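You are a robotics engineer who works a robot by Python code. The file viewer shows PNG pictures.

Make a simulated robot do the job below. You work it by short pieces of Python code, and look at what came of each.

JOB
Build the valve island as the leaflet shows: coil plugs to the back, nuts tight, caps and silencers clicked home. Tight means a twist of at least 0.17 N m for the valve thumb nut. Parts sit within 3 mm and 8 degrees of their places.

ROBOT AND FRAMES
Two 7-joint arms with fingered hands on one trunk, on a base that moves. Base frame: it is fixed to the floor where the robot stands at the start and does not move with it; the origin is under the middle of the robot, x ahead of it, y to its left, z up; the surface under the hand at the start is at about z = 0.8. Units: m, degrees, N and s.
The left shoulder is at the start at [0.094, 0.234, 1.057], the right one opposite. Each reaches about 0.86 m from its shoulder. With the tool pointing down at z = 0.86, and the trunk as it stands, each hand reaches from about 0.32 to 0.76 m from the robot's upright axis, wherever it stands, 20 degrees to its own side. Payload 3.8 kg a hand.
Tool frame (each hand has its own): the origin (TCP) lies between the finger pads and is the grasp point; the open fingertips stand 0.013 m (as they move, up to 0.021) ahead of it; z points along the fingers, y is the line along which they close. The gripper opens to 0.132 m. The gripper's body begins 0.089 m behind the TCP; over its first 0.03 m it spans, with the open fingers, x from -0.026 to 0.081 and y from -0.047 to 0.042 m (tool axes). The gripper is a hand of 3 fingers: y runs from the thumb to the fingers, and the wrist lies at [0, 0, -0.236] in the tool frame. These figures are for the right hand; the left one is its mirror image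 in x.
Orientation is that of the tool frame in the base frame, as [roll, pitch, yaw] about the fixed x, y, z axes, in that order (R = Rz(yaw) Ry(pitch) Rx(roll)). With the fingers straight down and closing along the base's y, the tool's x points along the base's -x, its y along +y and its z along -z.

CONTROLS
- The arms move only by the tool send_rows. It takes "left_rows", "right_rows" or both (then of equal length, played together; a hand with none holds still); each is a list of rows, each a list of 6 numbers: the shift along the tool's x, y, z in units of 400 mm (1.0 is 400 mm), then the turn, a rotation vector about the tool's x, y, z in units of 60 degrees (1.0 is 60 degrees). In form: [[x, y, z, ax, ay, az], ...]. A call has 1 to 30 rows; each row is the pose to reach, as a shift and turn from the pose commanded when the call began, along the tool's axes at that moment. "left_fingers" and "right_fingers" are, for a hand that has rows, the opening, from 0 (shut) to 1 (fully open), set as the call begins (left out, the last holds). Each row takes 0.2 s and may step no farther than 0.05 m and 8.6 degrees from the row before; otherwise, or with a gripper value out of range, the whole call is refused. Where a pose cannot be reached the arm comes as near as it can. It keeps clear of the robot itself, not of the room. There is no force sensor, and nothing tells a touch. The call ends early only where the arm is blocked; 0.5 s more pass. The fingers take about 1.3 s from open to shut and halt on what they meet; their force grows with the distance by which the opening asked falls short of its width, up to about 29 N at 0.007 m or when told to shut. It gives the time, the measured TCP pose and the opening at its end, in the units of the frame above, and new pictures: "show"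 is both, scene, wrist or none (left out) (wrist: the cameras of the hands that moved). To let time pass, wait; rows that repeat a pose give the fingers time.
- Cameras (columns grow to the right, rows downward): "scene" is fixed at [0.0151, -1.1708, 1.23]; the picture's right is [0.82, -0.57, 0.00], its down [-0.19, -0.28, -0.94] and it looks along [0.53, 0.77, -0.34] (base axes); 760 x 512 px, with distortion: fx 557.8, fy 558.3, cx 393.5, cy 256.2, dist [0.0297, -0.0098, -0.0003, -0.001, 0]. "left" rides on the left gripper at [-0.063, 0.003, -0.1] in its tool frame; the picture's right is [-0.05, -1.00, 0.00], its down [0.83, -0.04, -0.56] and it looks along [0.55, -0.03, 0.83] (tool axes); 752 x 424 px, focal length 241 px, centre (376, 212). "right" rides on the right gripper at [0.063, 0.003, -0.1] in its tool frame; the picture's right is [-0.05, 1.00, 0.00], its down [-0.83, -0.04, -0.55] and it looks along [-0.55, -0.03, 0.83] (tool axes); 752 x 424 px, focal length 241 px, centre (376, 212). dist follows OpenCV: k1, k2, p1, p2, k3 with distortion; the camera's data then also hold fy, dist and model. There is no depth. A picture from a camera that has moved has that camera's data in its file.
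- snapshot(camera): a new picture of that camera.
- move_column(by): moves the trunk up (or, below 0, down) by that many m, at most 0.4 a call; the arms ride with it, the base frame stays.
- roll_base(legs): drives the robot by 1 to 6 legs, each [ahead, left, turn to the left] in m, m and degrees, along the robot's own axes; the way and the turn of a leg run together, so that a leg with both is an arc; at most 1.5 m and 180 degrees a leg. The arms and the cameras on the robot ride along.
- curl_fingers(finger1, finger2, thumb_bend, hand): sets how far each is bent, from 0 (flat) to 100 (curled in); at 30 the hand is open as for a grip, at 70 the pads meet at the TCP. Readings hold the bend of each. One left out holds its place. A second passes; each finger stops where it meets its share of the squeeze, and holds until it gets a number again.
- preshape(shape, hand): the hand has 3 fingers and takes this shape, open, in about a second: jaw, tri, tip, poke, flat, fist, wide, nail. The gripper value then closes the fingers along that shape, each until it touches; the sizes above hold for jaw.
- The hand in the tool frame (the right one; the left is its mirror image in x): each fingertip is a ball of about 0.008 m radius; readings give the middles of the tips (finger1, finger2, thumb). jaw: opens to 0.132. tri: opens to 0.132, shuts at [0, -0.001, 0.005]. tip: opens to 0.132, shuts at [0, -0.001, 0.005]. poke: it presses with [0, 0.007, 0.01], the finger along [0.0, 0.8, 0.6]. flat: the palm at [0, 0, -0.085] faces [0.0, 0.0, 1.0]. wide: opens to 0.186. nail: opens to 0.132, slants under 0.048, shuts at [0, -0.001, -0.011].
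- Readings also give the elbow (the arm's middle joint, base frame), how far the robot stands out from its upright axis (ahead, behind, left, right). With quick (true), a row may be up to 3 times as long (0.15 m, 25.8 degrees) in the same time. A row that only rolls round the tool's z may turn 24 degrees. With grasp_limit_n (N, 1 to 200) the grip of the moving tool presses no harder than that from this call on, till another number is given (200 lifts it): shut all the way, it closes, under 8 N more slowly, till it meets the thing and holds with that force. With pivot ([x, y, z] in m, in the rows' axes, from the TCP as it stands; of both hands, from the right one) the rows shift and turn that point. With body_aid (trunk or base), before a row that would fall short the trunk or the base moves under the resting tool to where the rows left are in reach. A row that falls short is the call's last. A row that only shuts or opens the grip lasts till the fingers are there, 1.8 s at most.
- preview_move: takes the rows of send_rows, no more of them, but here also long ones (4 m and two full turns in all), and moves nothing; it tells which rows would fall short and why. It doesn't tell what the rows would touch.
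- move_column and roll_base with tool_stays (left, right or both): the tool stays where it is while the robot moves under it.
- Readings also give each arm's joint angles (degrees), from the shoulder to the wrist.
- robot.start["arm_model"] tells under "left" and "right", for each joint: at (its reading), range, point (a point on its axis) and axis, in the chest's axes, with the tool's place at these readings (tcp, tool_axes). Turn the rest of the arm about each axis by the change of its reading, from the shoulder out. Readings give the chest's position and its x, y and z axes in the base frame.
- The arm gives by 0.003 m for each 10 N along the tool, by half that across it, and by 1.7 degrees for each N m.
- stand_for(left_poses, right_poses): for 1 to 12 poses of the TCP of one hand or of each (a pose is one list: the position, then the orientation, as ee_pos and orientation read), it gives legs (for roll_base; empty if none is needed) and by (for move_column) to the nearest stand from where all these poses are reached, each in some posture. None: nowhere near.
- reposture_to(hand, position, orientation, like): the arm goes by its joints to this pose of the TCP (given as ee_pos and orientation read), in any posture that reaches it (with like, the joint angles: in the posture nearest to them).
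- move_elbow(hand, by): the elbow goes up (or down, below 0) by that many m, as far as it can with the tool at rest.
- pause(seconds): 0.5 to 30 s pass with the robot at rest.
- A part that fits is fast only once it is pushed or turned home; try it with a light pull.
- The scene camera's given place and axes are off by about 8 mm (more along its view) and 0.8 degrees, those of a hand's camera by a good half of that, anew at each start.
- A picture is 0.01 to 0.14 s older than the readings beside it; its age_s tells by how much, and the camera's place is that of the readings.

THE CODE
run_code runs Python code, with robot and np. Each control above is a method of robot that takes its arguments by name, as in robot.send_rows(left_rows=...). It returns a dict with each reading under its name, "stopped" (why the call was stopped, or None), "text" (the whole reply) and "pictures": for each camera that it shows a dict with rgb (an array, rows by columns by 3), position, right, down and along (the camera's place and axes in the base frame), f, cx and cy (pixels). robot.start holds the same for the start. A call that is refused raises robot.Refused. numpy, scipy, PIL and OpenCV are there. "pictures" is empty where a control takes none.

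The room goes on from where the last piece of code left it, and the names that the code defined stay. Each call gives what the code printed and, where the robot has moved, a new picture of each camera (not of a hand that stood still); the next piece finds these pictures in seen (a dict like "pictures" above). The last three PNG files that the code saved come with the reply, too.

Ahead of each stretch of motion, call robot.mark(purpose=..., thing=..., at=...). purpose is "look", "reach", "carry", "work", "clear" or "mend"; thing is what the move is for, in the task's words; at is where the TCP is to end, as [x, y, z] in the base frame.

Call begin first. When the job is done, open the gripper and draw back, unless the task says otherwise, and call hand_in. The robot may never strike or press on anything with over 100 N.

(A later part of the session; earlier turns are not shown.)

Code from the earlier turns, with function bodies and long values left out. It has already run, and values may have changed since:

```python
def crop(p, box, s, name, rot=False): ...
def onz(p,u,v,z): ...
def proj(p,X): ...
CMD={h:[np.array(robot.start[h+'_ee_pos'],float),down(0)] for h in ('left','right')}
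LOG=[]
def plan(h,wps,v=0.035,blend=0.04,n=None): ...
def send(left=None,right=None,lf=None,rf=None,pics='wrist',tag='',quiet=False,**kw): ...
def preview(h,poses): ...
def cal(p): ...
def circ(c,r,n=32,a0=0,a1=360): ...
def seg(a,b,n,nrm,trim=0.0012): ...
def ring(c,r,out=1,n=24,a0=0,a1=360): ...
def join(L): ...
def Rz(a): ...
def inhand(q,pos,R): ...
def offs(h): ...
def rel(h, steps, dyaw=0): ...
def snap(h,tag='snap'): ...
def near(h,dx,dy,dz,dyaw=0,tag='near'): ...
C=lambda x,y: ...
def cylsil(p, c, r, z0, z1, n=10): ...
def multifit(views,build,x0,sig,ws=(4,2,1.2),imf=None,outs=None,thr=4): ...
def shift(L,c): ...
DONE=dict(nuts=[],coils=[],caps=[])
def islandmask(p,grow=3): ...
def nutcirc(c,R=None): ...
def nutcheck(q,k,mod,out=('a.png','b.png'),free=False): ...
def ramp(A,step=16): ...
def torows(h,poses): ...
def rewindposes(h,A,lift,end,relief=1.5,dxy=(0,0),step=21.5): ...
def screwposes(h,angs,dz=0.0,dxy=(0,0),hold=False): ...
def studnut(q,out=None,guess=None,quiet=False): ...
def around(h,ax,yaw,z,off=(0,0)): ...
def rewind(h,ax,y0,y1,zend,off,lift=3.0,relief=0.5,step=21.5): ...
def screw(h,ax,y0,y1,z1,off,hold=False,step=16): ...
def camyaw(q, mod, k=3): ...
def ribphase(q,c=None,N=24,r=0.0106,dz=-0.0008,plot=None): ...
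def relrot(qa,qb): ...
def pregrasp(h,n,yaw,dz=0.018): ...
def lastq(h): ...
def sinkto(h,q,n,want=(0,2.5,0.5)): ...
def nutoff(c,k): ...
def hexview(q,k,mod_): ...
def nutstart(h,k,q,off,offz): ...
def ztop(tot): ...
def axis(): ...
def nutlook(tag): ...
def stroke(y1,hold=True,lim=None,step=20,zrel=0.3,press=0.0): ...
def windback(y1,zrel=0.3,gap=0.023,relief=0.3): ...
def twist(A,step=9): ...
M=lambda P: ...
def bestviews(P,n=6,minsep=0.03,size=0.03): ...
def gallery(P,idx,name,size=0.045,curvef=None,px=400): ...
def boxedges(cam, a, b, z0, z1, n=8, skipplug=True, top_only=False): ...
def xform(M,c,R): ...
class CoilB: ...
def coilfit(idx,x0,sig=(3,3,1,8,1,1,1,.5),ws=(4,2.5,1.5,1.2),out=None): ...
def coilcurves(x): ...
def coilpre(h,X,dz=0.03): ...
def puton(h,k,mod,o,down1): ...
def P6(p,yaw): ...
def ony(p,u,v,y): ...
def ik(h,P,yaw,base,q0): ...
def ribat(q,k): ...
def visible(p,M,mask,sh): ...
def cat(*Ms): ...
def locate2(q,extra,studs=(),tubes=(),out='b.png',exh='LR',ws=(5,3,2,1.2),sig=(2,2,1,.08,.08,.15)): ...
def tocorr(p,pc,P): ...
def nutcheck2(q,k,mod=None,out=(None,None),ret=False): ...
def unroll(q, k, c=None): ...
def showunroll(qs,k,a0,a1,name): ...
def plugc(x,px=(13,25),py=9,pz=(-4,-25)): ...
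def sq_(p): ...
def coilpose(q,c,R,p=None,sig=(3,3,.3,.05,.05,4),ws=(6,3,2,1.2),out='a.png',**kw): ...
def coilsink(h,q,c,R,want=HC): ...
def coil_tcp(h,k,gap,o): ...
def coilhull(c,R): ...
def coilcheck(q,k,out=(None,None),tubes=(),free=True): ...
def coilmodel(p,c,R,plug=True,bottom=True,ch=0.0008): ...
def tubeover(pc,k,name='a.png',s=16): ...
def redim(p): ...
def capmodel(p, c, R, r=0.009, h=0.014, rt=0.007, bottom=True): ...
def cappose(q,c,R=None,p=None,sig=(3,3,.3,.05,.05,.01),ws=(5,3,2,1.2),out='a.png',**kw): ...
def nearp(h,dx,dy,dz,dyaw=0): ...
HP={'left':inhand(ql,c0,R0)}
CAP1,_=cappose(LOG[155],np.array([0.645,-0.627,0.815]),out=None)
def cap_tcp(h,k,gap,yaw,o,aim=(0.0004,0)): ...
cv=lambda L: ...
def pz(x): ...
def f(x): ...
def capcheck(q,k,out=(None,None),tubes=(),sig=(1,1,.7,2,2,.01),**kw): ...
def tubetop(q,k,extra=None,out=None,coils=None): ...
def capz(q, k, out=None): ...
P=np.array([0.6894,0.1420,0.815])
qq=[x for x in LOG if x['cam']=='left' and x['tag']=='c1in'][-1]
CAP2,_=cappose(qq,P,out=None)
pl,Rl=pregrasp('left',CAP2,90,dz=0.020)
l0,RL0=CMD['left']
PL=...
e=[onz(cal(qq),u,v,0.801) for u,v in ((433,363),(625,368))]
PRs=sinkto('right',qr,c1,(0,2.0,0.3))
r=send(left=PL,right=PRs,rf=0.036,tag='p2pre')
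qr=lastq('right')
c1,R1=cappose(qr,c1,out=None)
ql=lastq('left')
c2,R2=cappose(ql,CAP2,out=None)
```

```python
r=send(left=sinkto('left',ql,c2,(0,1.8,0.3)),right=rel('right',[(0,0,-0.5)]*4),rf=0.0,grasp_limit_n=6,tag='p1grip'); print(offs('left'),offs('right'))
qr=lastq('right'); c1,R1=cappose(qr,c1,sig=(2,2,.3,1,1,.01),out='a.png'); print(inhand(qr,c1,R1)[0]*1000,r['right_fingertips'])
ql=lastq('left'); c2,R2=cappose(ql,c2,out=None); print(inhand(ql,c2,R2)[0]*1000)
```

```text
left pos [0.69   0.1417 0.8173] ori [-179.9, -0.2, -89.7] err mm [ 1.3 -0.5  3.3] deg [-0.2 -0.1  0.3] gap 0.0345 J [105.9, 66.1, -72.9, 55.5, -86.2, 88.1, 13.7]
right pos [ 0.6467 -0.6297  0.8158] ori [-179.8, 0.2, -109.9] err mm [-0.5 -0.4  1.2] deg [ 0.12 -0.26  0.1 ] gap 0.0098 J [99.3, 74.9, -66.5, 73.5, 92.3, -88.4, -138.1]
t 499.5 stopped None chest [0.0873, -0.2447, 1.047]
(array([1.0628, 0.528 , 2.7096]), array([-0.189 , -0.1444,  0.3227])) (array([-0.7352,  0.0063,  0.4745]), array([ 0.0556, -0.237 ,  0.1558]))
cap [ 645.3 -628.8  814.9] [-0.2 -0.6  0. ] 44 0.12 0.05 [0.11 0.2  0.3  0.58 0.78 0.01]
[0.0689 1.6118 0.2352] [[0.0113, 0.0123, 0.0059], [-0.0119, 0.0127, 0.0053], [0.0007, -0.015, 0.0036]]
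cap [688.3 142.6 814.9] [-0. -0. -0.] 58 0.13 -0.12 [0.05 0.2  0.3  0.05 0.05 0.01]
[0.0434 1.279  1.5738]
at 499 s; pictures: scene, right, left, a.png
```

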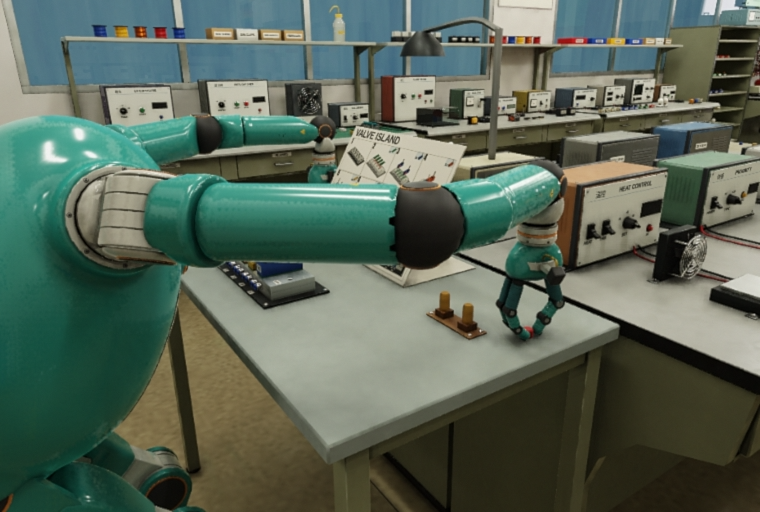

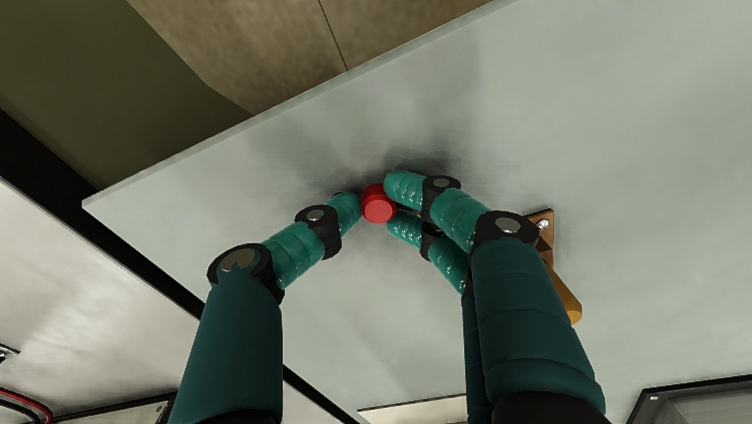

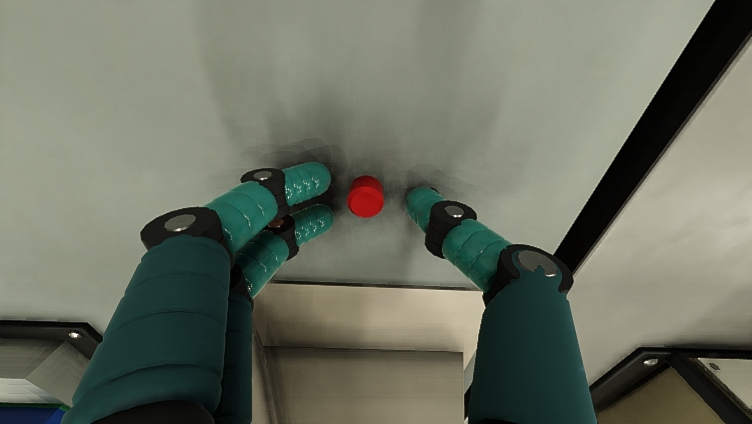

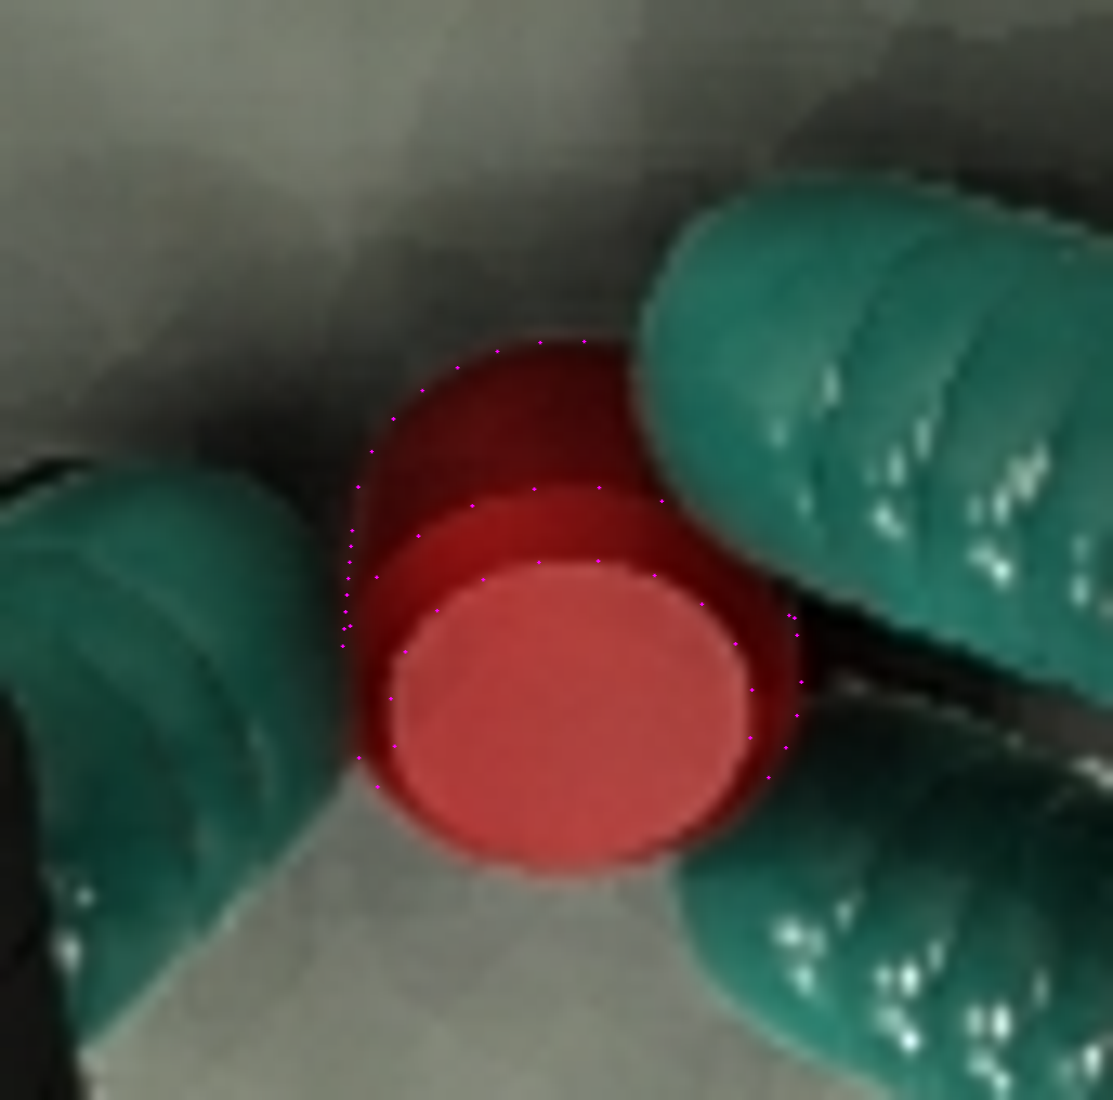

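```python
HP['right']=inhand(qr,c1,Rz(0))
pr,Rr=cap_tcp('right',4,0.010,90,(-0.6,-1.3,0.8)); p0,R0_=CMD['right']
robot.mark(purpose='carry',thing='red cap on the tube of station 4',at=[float(pr[0]),float(pr[1]),0.907])
PR=plan('right',[(p0+[0,0,0.085],R0_),(np.array([0.49,-0.37,0.935]),Rr),(np.array([pr[0]+0.002,pr[1]-0.012,0.937]),Rr),(pr,Rr)],v=0.036,blend=0.04)
r=send(right=PR,tag='p1pre4'); print(offs('right'),r['right_fingertips'])
o,g,pc=capcheck(lastq('right'),4,out=('a.png',None),tubes=(2,))
```

```text
right pos [ 0.4295 -0.2117  0.9271] ori [-179.8, 0.0, -90.2] err mm [-0.5 -2.5  0.8] deg [-0.  -0.2 -0.2] gap 0.0098 J [124.8, 37.7, -65.9, 108.6, 102.5, -97.8, -79.5]
t 503.8 stopped None chest [0.0883, -0.2447, 1.0492]
(array([-0.2626, -2.062 ,  0.5694]), array([-0.0057, -0.1918, -0.2342])) [[0.0115, 0.0108, 0.0051], [-0.0121, 0.0124, 0.0056], [-0.0004, -0.0139, 0.0039]]
man 130 0.17 [ 0.9 -0.2  0.4] [-0.13 -0.03 -0.04  0.1 ] [0.11 0.07 0.18]
cap [ 427.1 -211.4  925.7] [-1.1 -0.8 19.6] 38 0.18 -0.12 [0.08 0.42 0.64 0.95 0.92 0.01]
grip [-0.33 -0.93  8.93 -0.02 -0.07] 
fit  [-0.01 -0.99  8.8  -1.09  0.77]
at 504 s; pictures: scene, right, a.png
```

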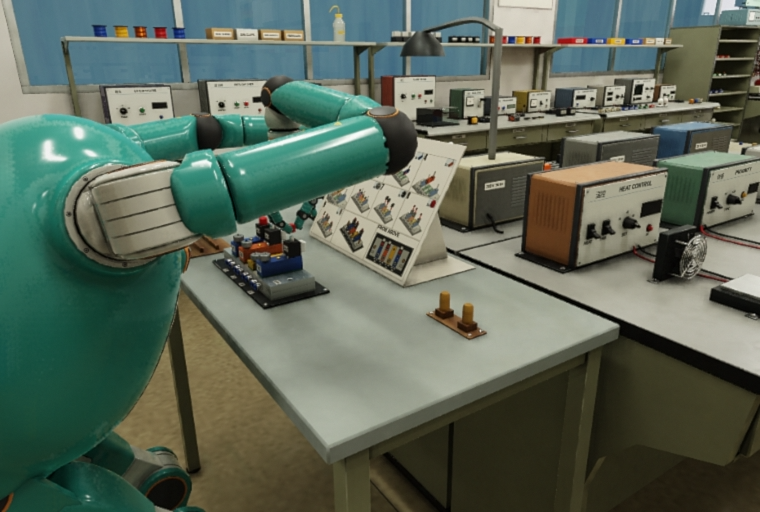

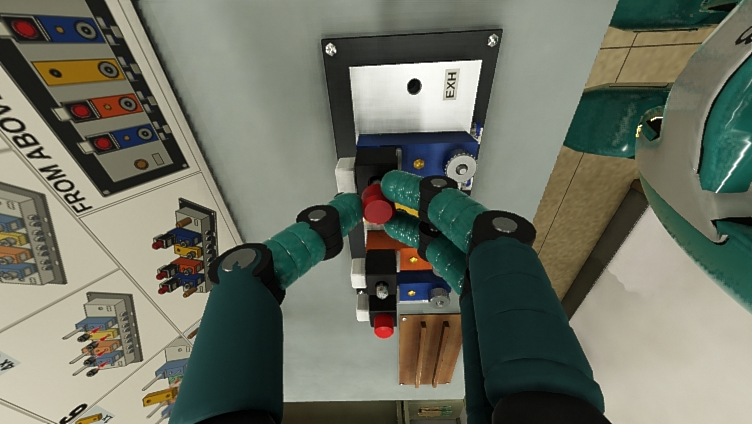

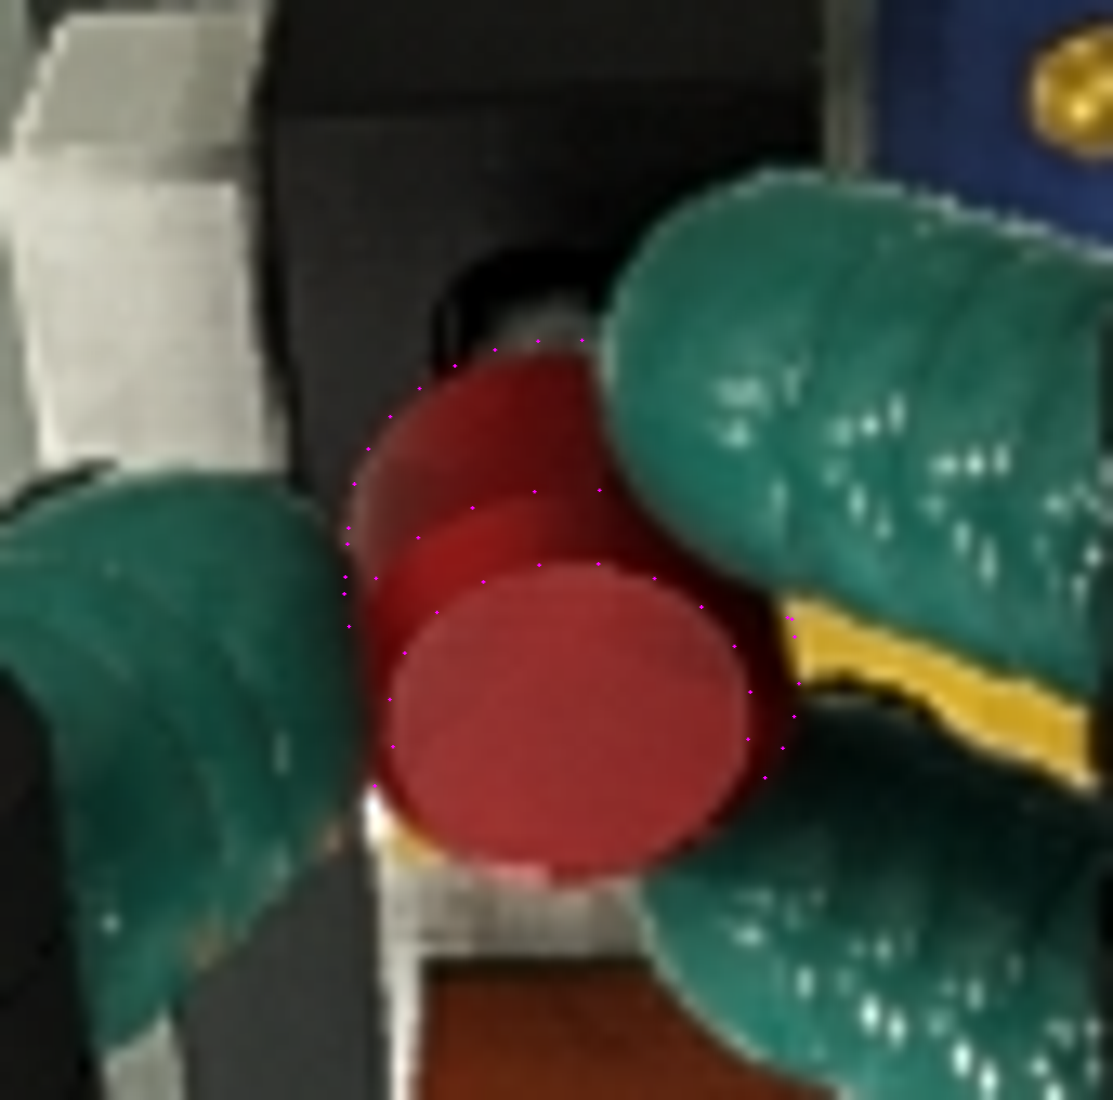

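```python
r=near('right',0.3,0.55,7.2,tag='p1near')
o,g,pc=capcheck(lastq('right'),4,out=(None,None),tubes=(2,))
```

```text
right pos [ 0.4296 -0.2108  0.922 ] ori [-179.8, 0.1, -90.2] err mm [-0.7 -2.1  2.9] deg [ 0.1 -0.2 -0.2] gap 0.0098 J [124.2, 37.5, -66.2, 108.7, 101.8, -97.4, -79.6]
t 504.9 stopped None chest [0.0883, -0.2448, 1.0492]
(array([-0.2308, -1.7181,  2.4016]), array([ 0.095 , -0.1691, -0.1872]))
man 132 0.17 [ 0.9 -0.2  0.8] [-0.04 -0.   -0.01  0.05] [0.11 0.07 0.15]
cap [ 427.7 -210.4  919.9] [-0.6 -1.3 19.6] 38 0.13 -0.11 [0.08 0.42 0.64 0.83 0.89 0.01]
grip [ 0.22  0.08  3.1   0.04 -0.05] 
fit  [ 0.64  0.23  2.97 -1.44  0.07]
at 505 s; pictures: scene, right
```

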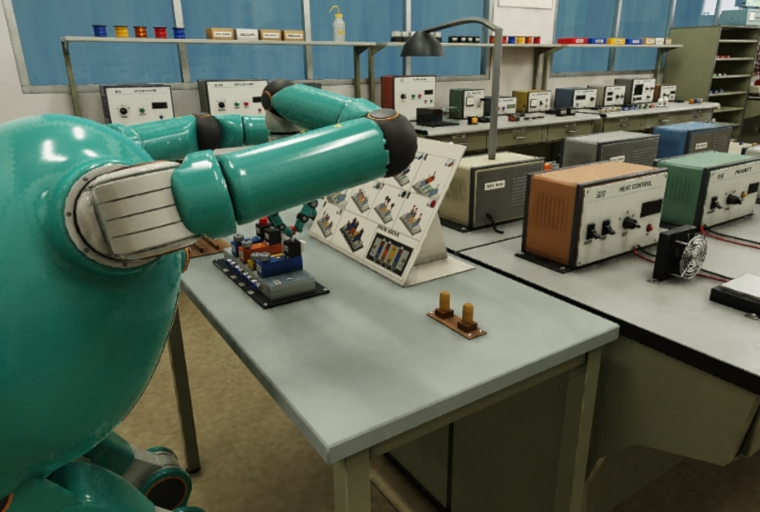

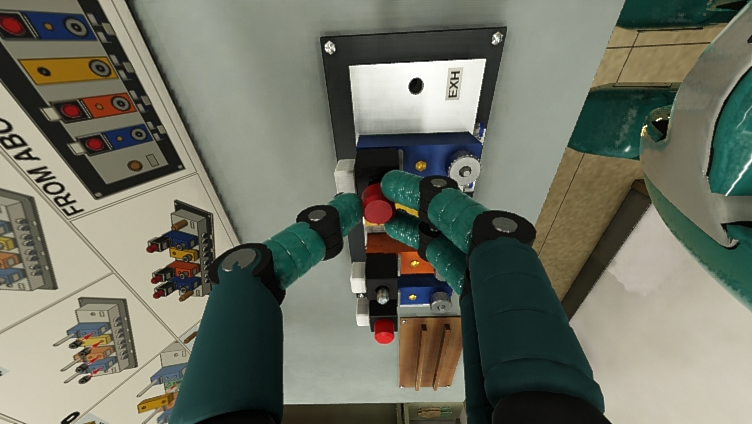

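```python
r=send(right=rel('right',[(0,-0.1,-1.6),(0,-0.1,-3.4),(0,-0.1,-5.2),(0,-0.1,-6.5)]),tag='p1in'); print(offs('right'),r['right_fingertips'])
o,g,pc=capcheck(lastq('right'),4,out=('a.png',None),tubes=(2,))
```

```text
right pos [ 0.4306 -0.2106  0.9148] ori [-179.8, 0.1, -90.2] err mm [ 0.3 -1.8  2.2] deg [ 0.1 -0.2 -0.2] gap 0.0097 J [123.5, 37.3, -66.7, 109.2, 100.9, -96.9, -79.3]
t 506.0 stopped None chest [0.0883, -0.2448, 1.0492]
(array([-0.054 , -1.3569,  1.4559]), array([ 0.0749, -0.2002, -0.1804])) [[0.0116, 0.0096, 0.0054], [-0.0121, 0.0124, 0.0056], [-0.0004, -0.0139, 0.0039]]
man 130 0.16 [ 1.3 -0.3  0.7] [-0.02 -0.   -0.02  0.04] [0.1  0.07 0.14]
cap [ 427.2 -209.7  912.8] [-2.6 -0.7 19.6] 36 0.13 0.0 [0.08 0.42 0.64 0.92 0.91 0.01]
grip [-0.26  0.61 -4.29 -0.05  0.01] 
fit  [ 0.17  0.36 -4.12 -1.52  2.25]
at 506 s; pictures: scene, right, a.png
```

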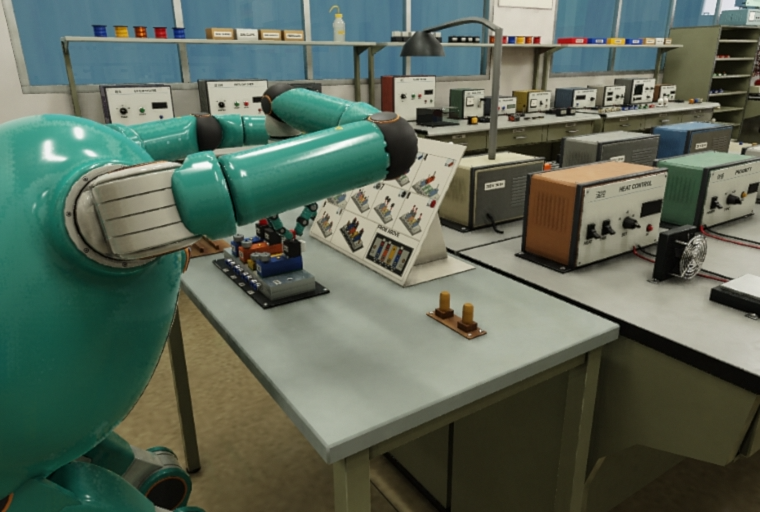

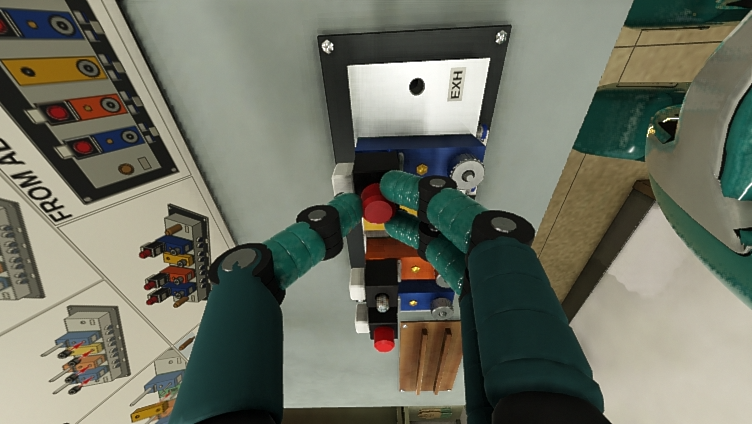

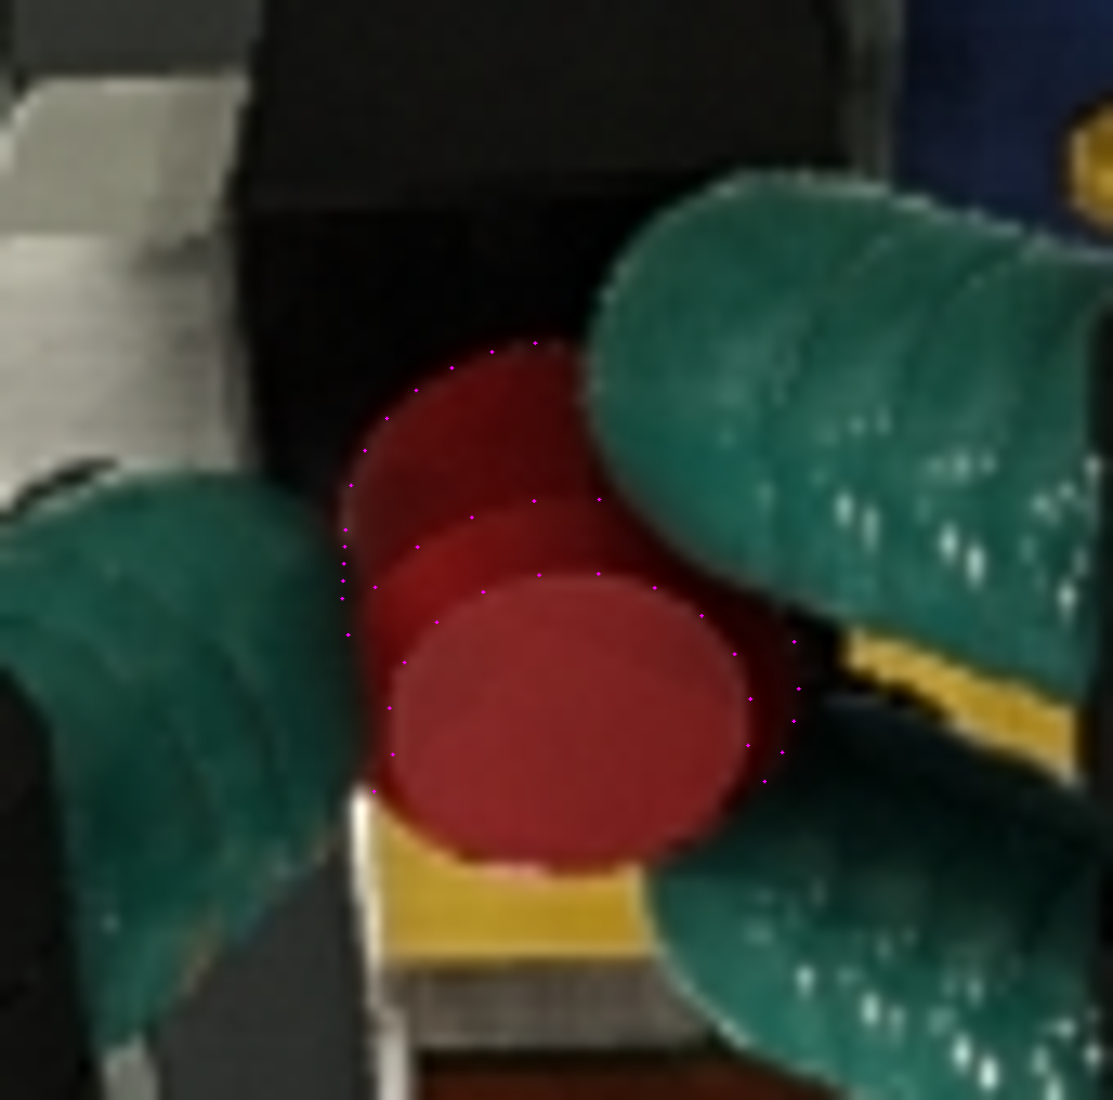

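```python
robot.mark(purpose='work',thing='press the red cap home on station 4',at=[0.430,-0.211,0.907])
r=send(right=rel('right',[(0.3,-0.35,-z) for z in (1.5,3.5,5.5,7.5,9.3,10.7,10.7)]),rf=0.0,grasp_limit_n=12,tag='p1press'); print(offs('right'),r['right_fingertips'])
o,g,pc=capcheck(lastq('right'),4,out=(None,None),tubes=(2,),sig=(1,1,1.5,2,2,.01)); capz(lastq('right'),4,'a.png')
```

```text
right pos [ 0.4295 -0.2112  0.9064] ori [-179.8, 0.1, -90.2] err mm [-1.1 -2.1  4.5] deg [ 0.1 -0.2 -0.2] gap 0.01 J [122.7, 37.3, -67.1, 109.5, 100.0, -96.4, -79.2]
t 507.5 stopped None chest [0.0878, -0.2449, 1.0493]
(array([-0.6158, -1.4941,  4.5126]), array([ 0.1281, -0.2158, -0.2654])) [[0.0121, 0.0088, 0.005], [-0.0123, 0.0095, 0.0048], [-0.0001, -0.0134, 0.0032]]
man 131 0.18 [ 1.1 -0.1  0.6] [-0.06  0.   -0.09  0.08] [0.11 0.07 0.15]
cap [ 427.7 -209.8  906.2] [-0.9  0.5 19.7] 29 0.07 -0.03 [0.09 0.75 1.16 1.03 0.93 0.01]
grip [ -0.32   0.21 -11.41  -0.02  -0.1 ] 
fit  [  0.28   0.53 -10.68   0.13   1.06]
man 131 0.18 [ 1.1 -0.1  0.6] [-0.06  0.   -0.09  0.08] [0.11 0.07 0.15]
cap [ 427.7 -210.6  907.6] [-0. -0.  0.] 28 0.12 -0.07 [0.08 0.03 0.21 0.05 0.05 0.01]
cap bottom vs tube top -9.31
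at 508 s; pictures: scene, right, a.png
```

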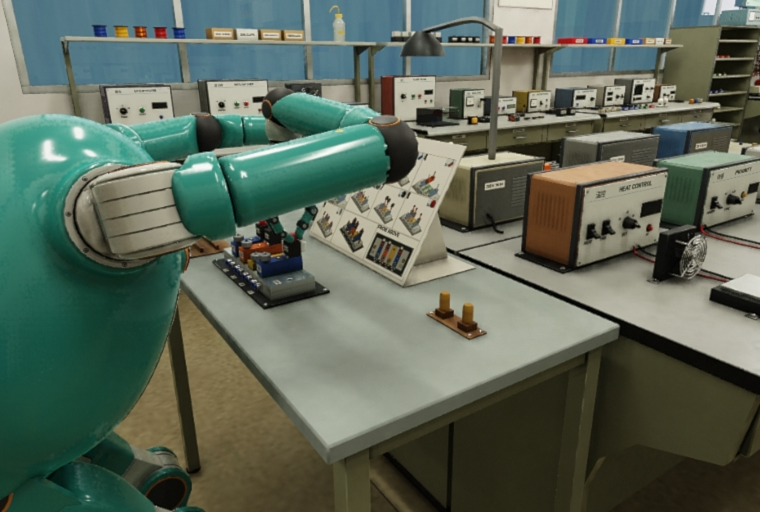

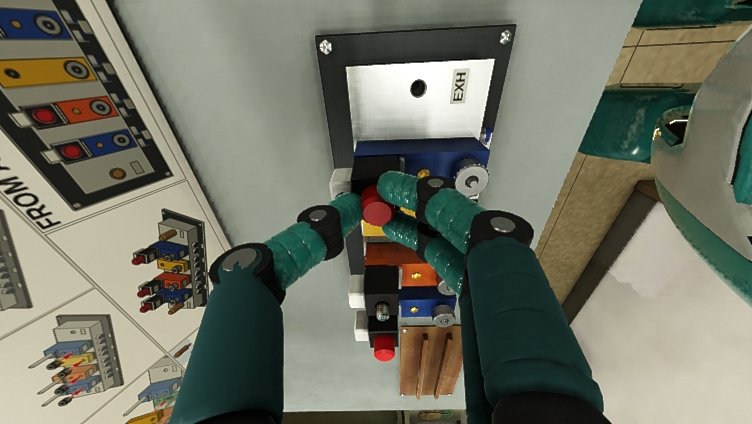

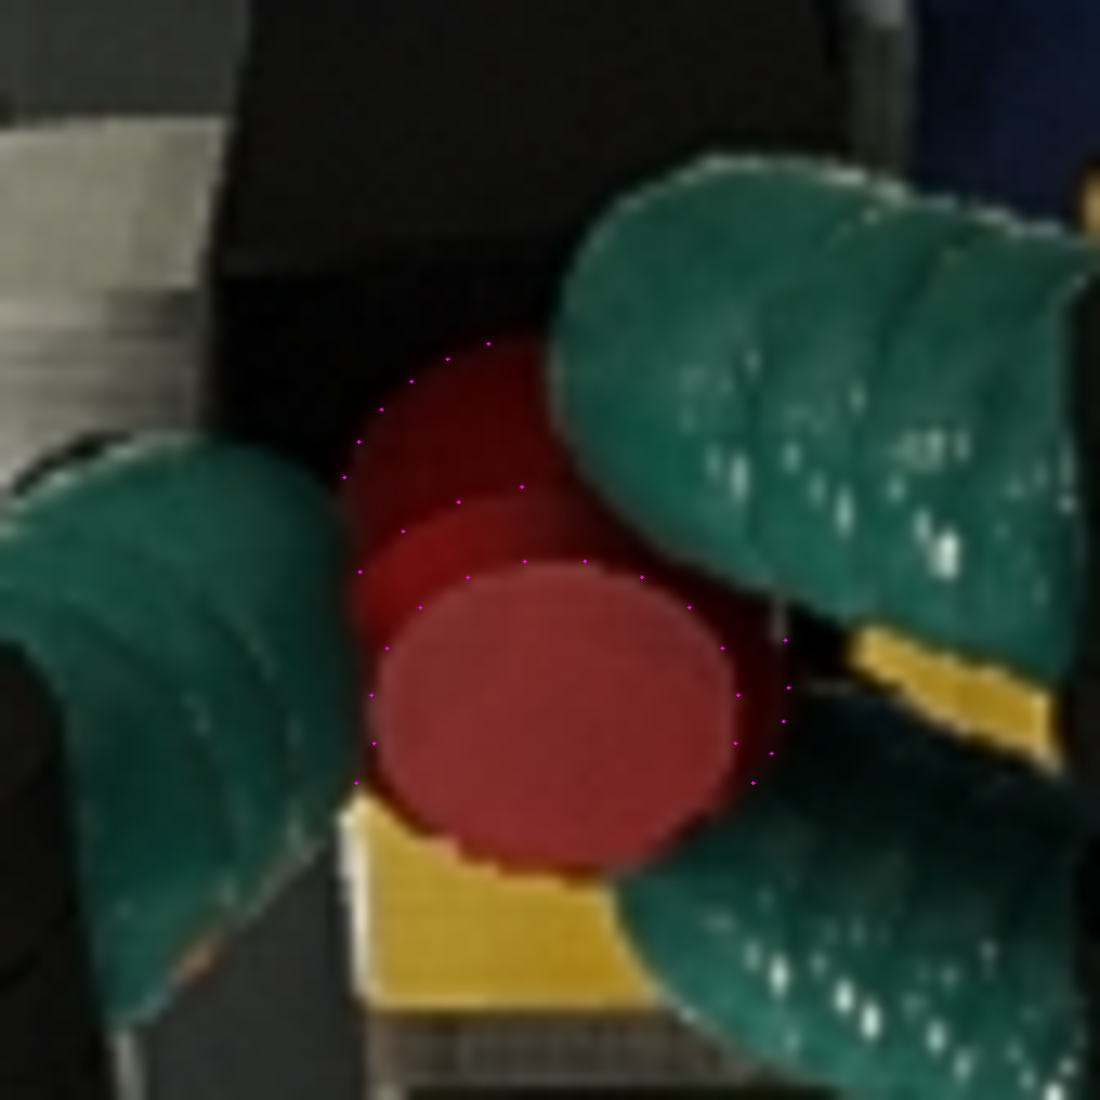

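```python
r=send(right=rel('right',[(0,0,-1.0),(0,0,-1.6)]),tag='p1press2'); print(offs('right'))
o,g,pc=capcheck(lastq('right'),4,out=(None,None),tubes=(2,),sig=(1,1,1.5,2,2,.01)); capz(lastq('right'),4)
robot.mark(purpose='work',thing='light pull on the red cap of station 4',at=[0.430,-0.211,0.910])
r=send(right=rel('right',[(0,0,3.0),(0,0,5.5),(0,0,7.3),(0,0,8.3),(0,0,8.8)]),rf=0.0,grasp_limit_n=4,tag='p1pull'); print(offs('right'),r['right_fingertips'])
o,g,pc=capcheck(lastq('right'),4,out=(None,None),tubes=(2,),sig=(1,1,1.5,2,2,.01)); capz(lastq('right'),4,'a.png')
```

```text
right pos [ 0.4295 -0.2112  0.9062] ori [-179.9, 0.2, -90.2] err mm [-1.1 -2.1  5.9] deg [ 0.2 -0.1 -0.2] gap 0.0101 J [122.6, 37.3, -67.1, 109.5, 100.0, -96.4, -79.3]
t 508.0 stopped None chest [0.0872, -0.2449, 1.0484]
(array([-0.9657, -1.5822,  5.3027]), array([ 0.168 , -0.1246, -0.2276]))
man 137 0.17 [ 0.7 -0.1  0.2] [-0.07  0.01 -0.    0.08] [0.09 0.07 0.14]
cap [ 427.8 -210.   906.4] [-0.8  0.5 19.6] 31 0.12 0.01 [0.09 0.78 1.21 1.02 0.93 0.01]
grip [ -0.29   0.08 -11.58   0.03  -0.16] 
fit  [  0.31   0.39 -10.52   0.23   0.91]
man 137 0.17 [ 0.7 -0.1  0.2] [-0.07  0.01 -0.    0.08] [0.09 0.07 0.14]
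cap [ 427.8 -210.6  907.5] [-0. -0.  0.] 32 0.16 -0.02 [0.08 0.03 0.22 0.05 0.05 0.01]
cap bottom vs tube top -9.43
right pos [ 0.4299 -0.2118  0.9081] ori [-179.9, 0.1, -90.2] err mm [-0.7 -2.7 -1. ] deg [ 0.1 -0.1 -0.2] gap 0.0085 J [122.8, 37.4, -66.8, 109.3, 100.3, -96.7, -79.5]
t 509.3 stopped None chest [0.0883, -0.2444, 1.0485]
(array([ 0.0506, -1.8457, -1.0576]), array([ 0.1165, -0.1021, -0.2112])) [[0.0115, 0.0108, 0.0057], [-0.0129, 0.0125, 0.0052], [-0.001, -0.0143, 0.0045]]
man 131 0.2 [0.7 0.  0.2] [-0.19 -0.02 -0.07  0.06] [0.11 0.07 0.15]
cap [ 427.9 -210.9  907.6] [-0.1  0.3 19.7] 35 0.13 -0.05 [0.08 0.61 0.95 0.88 0.79 0.01]
grip [ 0.98 -0.46 -9.17  0.1  -0.17] 
fit  [ 0.46 -0.34 -9.28  0.22  0.19]
man 131 0.2 [0.7 0.  0.2] [-0.19 -0.02 -0.07  0.06] [0.11 0.07 0.15]
cap [ 427.9 -210.6  907.1] [-0.  0. -0.] 37 0.11 -0.01 [0.07 0.03 0.18 0.05 0.05 0.01]
cap bottom vs tube top -9.76
at 509 s; pictures: scene, a.png
```

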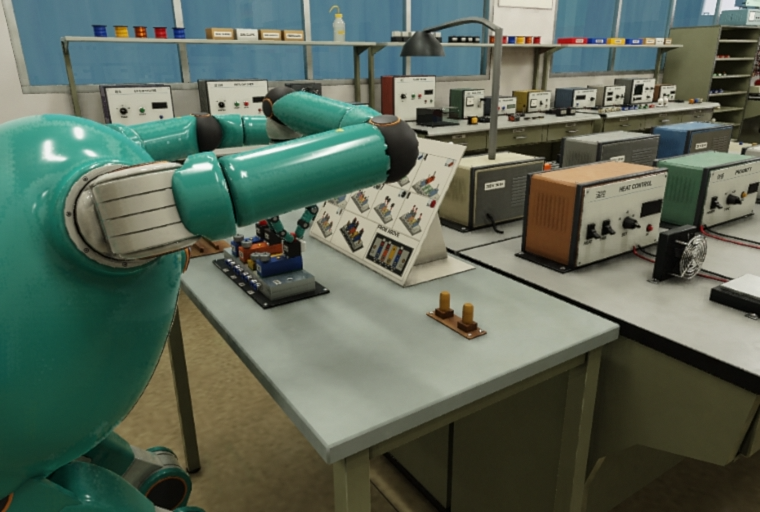

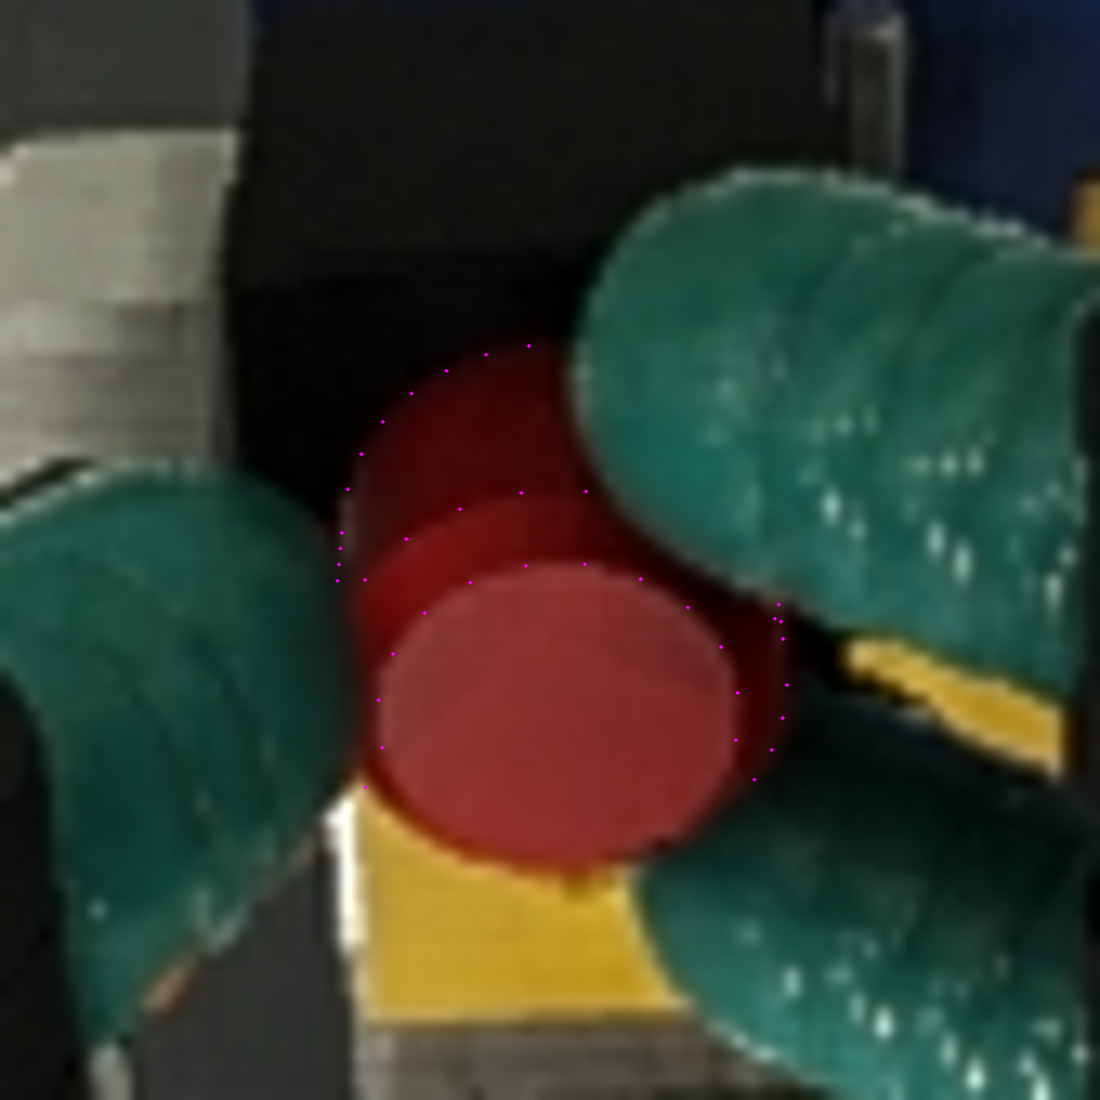

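```python
DONE['caps'].append(4)
S=[np.array([0.575,-0.5015,0.8494]),np.array([0.575,-0.5605,0.8494])]
P=S[0]-[0,0,0.02]; idx=bestviews(P,n=6); gallery(P,idx,'a.png',0.045,curvef=lambda p:[proj(p,circ(S[0],0.007,30)[0])])
P=S[1]-[0,0,0.02]; idx=bestviews(P,n=6); gallery(P,idx,'b.png',0.045,curvef=lambda p:[proj(p,circ(S[1],0.007,30)[0])])
sc=seen['scene']; crop(sc,(415,280,500,345),10,'c.png')
```

```text
126 right relax [ 0.43  -0.579  0.916]
195 right c2pre [ 0.401 -0.535  0.958]
178 right c_at [ 0.378 -0.457  0.955]
153 right stand2 [ 0.421 -0.389  1.046]
4 right g1_above [ 0.3   -0.654  1.05 ]
53 left v_on [ 0.399 -0.148  0.998]
77 right n_grip [ 0.458 -0.589  0.916]
105 right n_pre [ 0.429 -0.578  0.934]
70 right pl_grip [ 0.3   -0.562  0.916]
153 right stand2 [ 0.421 -0.389  1.046]
4 right g1_above [ 0.3   -0.654  1.05 ]
53 left v_on [ 0.399 -0.148  0.998]
at 509 s; pictures: a.png, b.png, c.png
```

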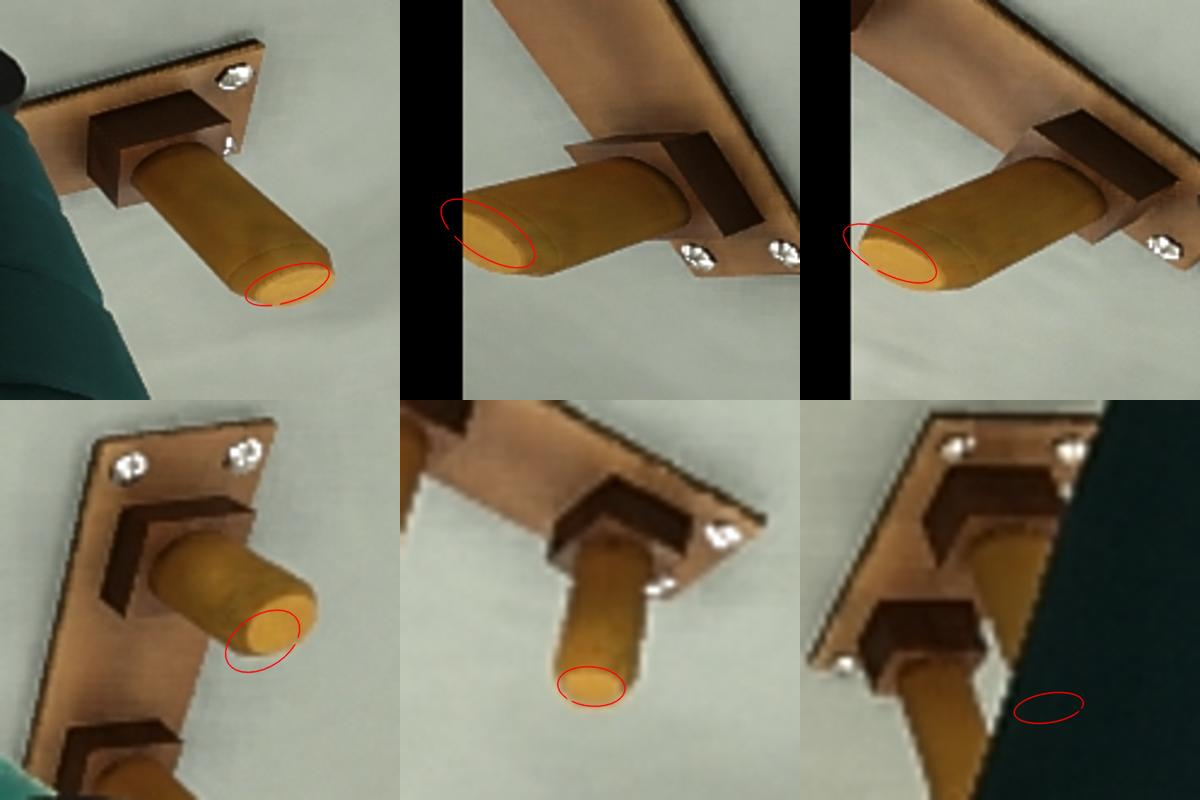

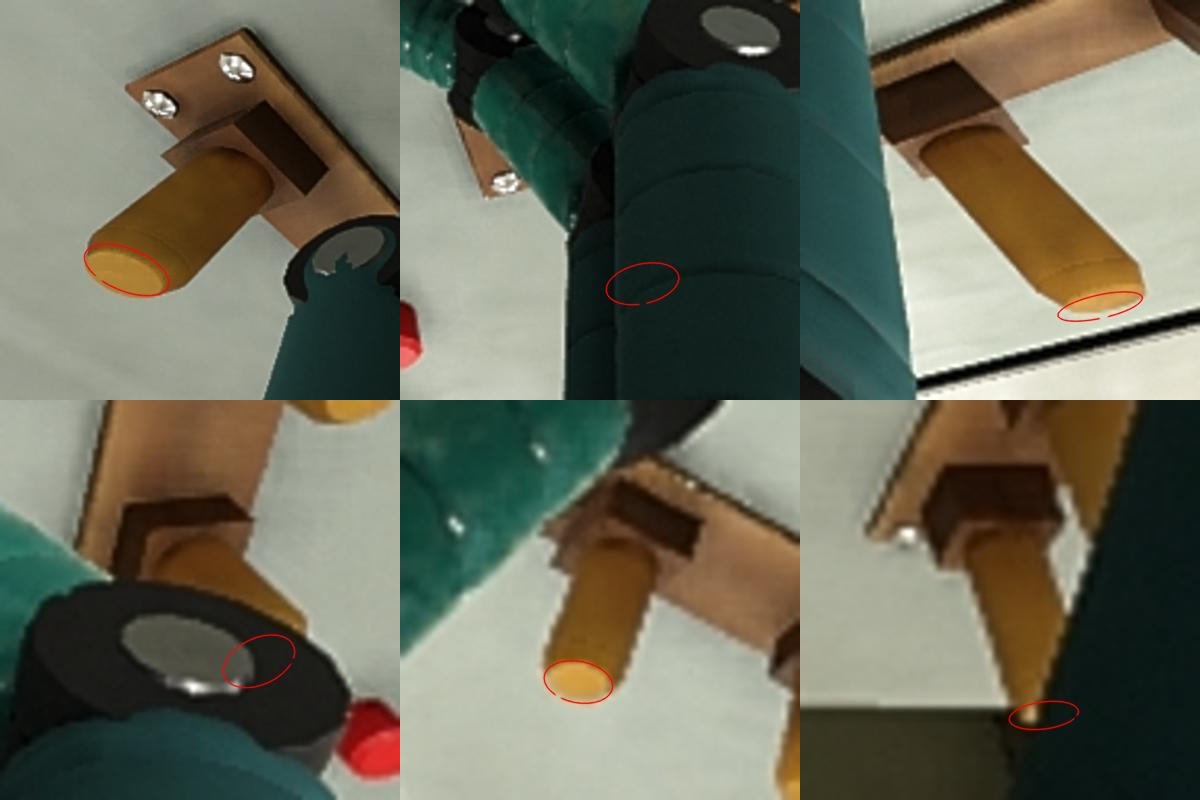

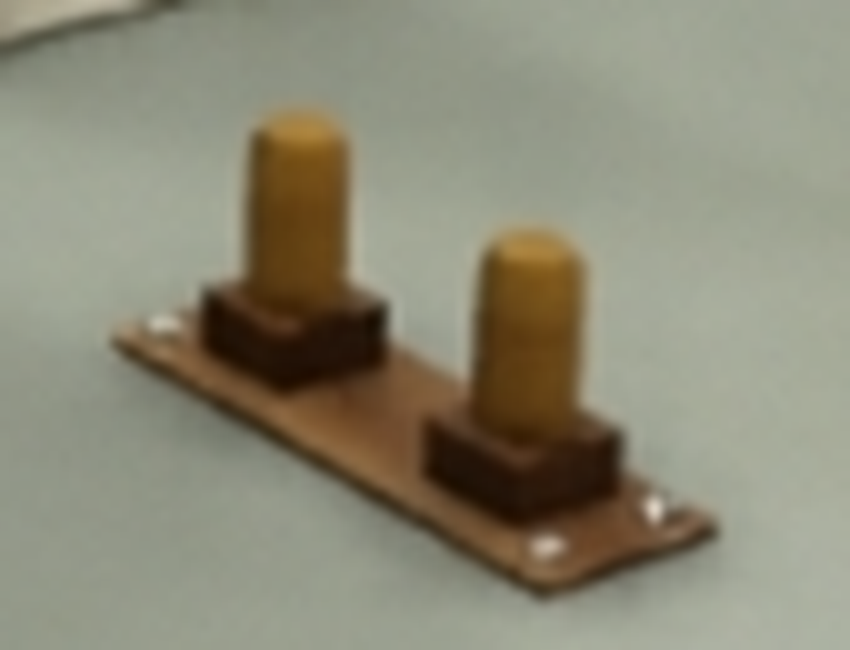

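```python
def silb(p,x):
    c=np.array(x[:3])/1000; r,rt,hb,ht=np.array(x[3:7])/1000
    L,a,b=cylsil(p,c,r,-hb+0.004,-ht-0.001,10)
    L+=ring((0,0,-hb),r,1,12,a-b+12,a+b-12)+ring((0,0,0),rt,1,20)
    for s in (1,-1):
        u=np.array([np.cos(np.radians(a+s*(b+15))),np.sin(np.radians(a+s*(b+15))),0]); L.append(seg(r*u+[0,0,-ht],rt*u+[0,0,-0.0005],3,u,trim=0.0005))
    return join(shift(L,c))
```

```text
at 509 s; pictures: none, as the robot has not moved
```

```python
xs0,m,sd=multifit([cal(LOG[i]) for i in (126,178,195,153)],silb,[574.5,-500.5,849,8,5.8,32,4.5],[2,2,2,.5,.5,2,1],ws=(6,4,2,1.2),outs='a.png'); print(np.round(xs0,1),m,np.round(sd,2))
xs1,m,sd=multifit([cal(LOG[i]) for i in (77,70,4)],silb,[575,-560.5,849,8,5.8,32,4.5],[2,2,2,.5,.5,2,1],ws=(6,4,2,1.2),outs='b.png'); print(np.round(xs1,1),m,np.round(sd,2))
crop(LOG[186],(600,20,752,150),7,'c.png',rot=False)
```

```text
[ 578.  -499.3  849.     9.     6.6   31.8    3.7] 0.4180127703291797 [0.11 0.04 0.07 0.06 0.06 0.12 0.22]
[ 580.  -558.8  847.6    9.1    6.7   32.5    3.7] 0.2572896938825647 [0.21 0.06 0.1  0.05 0.06 0.13 0.23]
at 509 s; pictures: t.png, b.png, c.png
```

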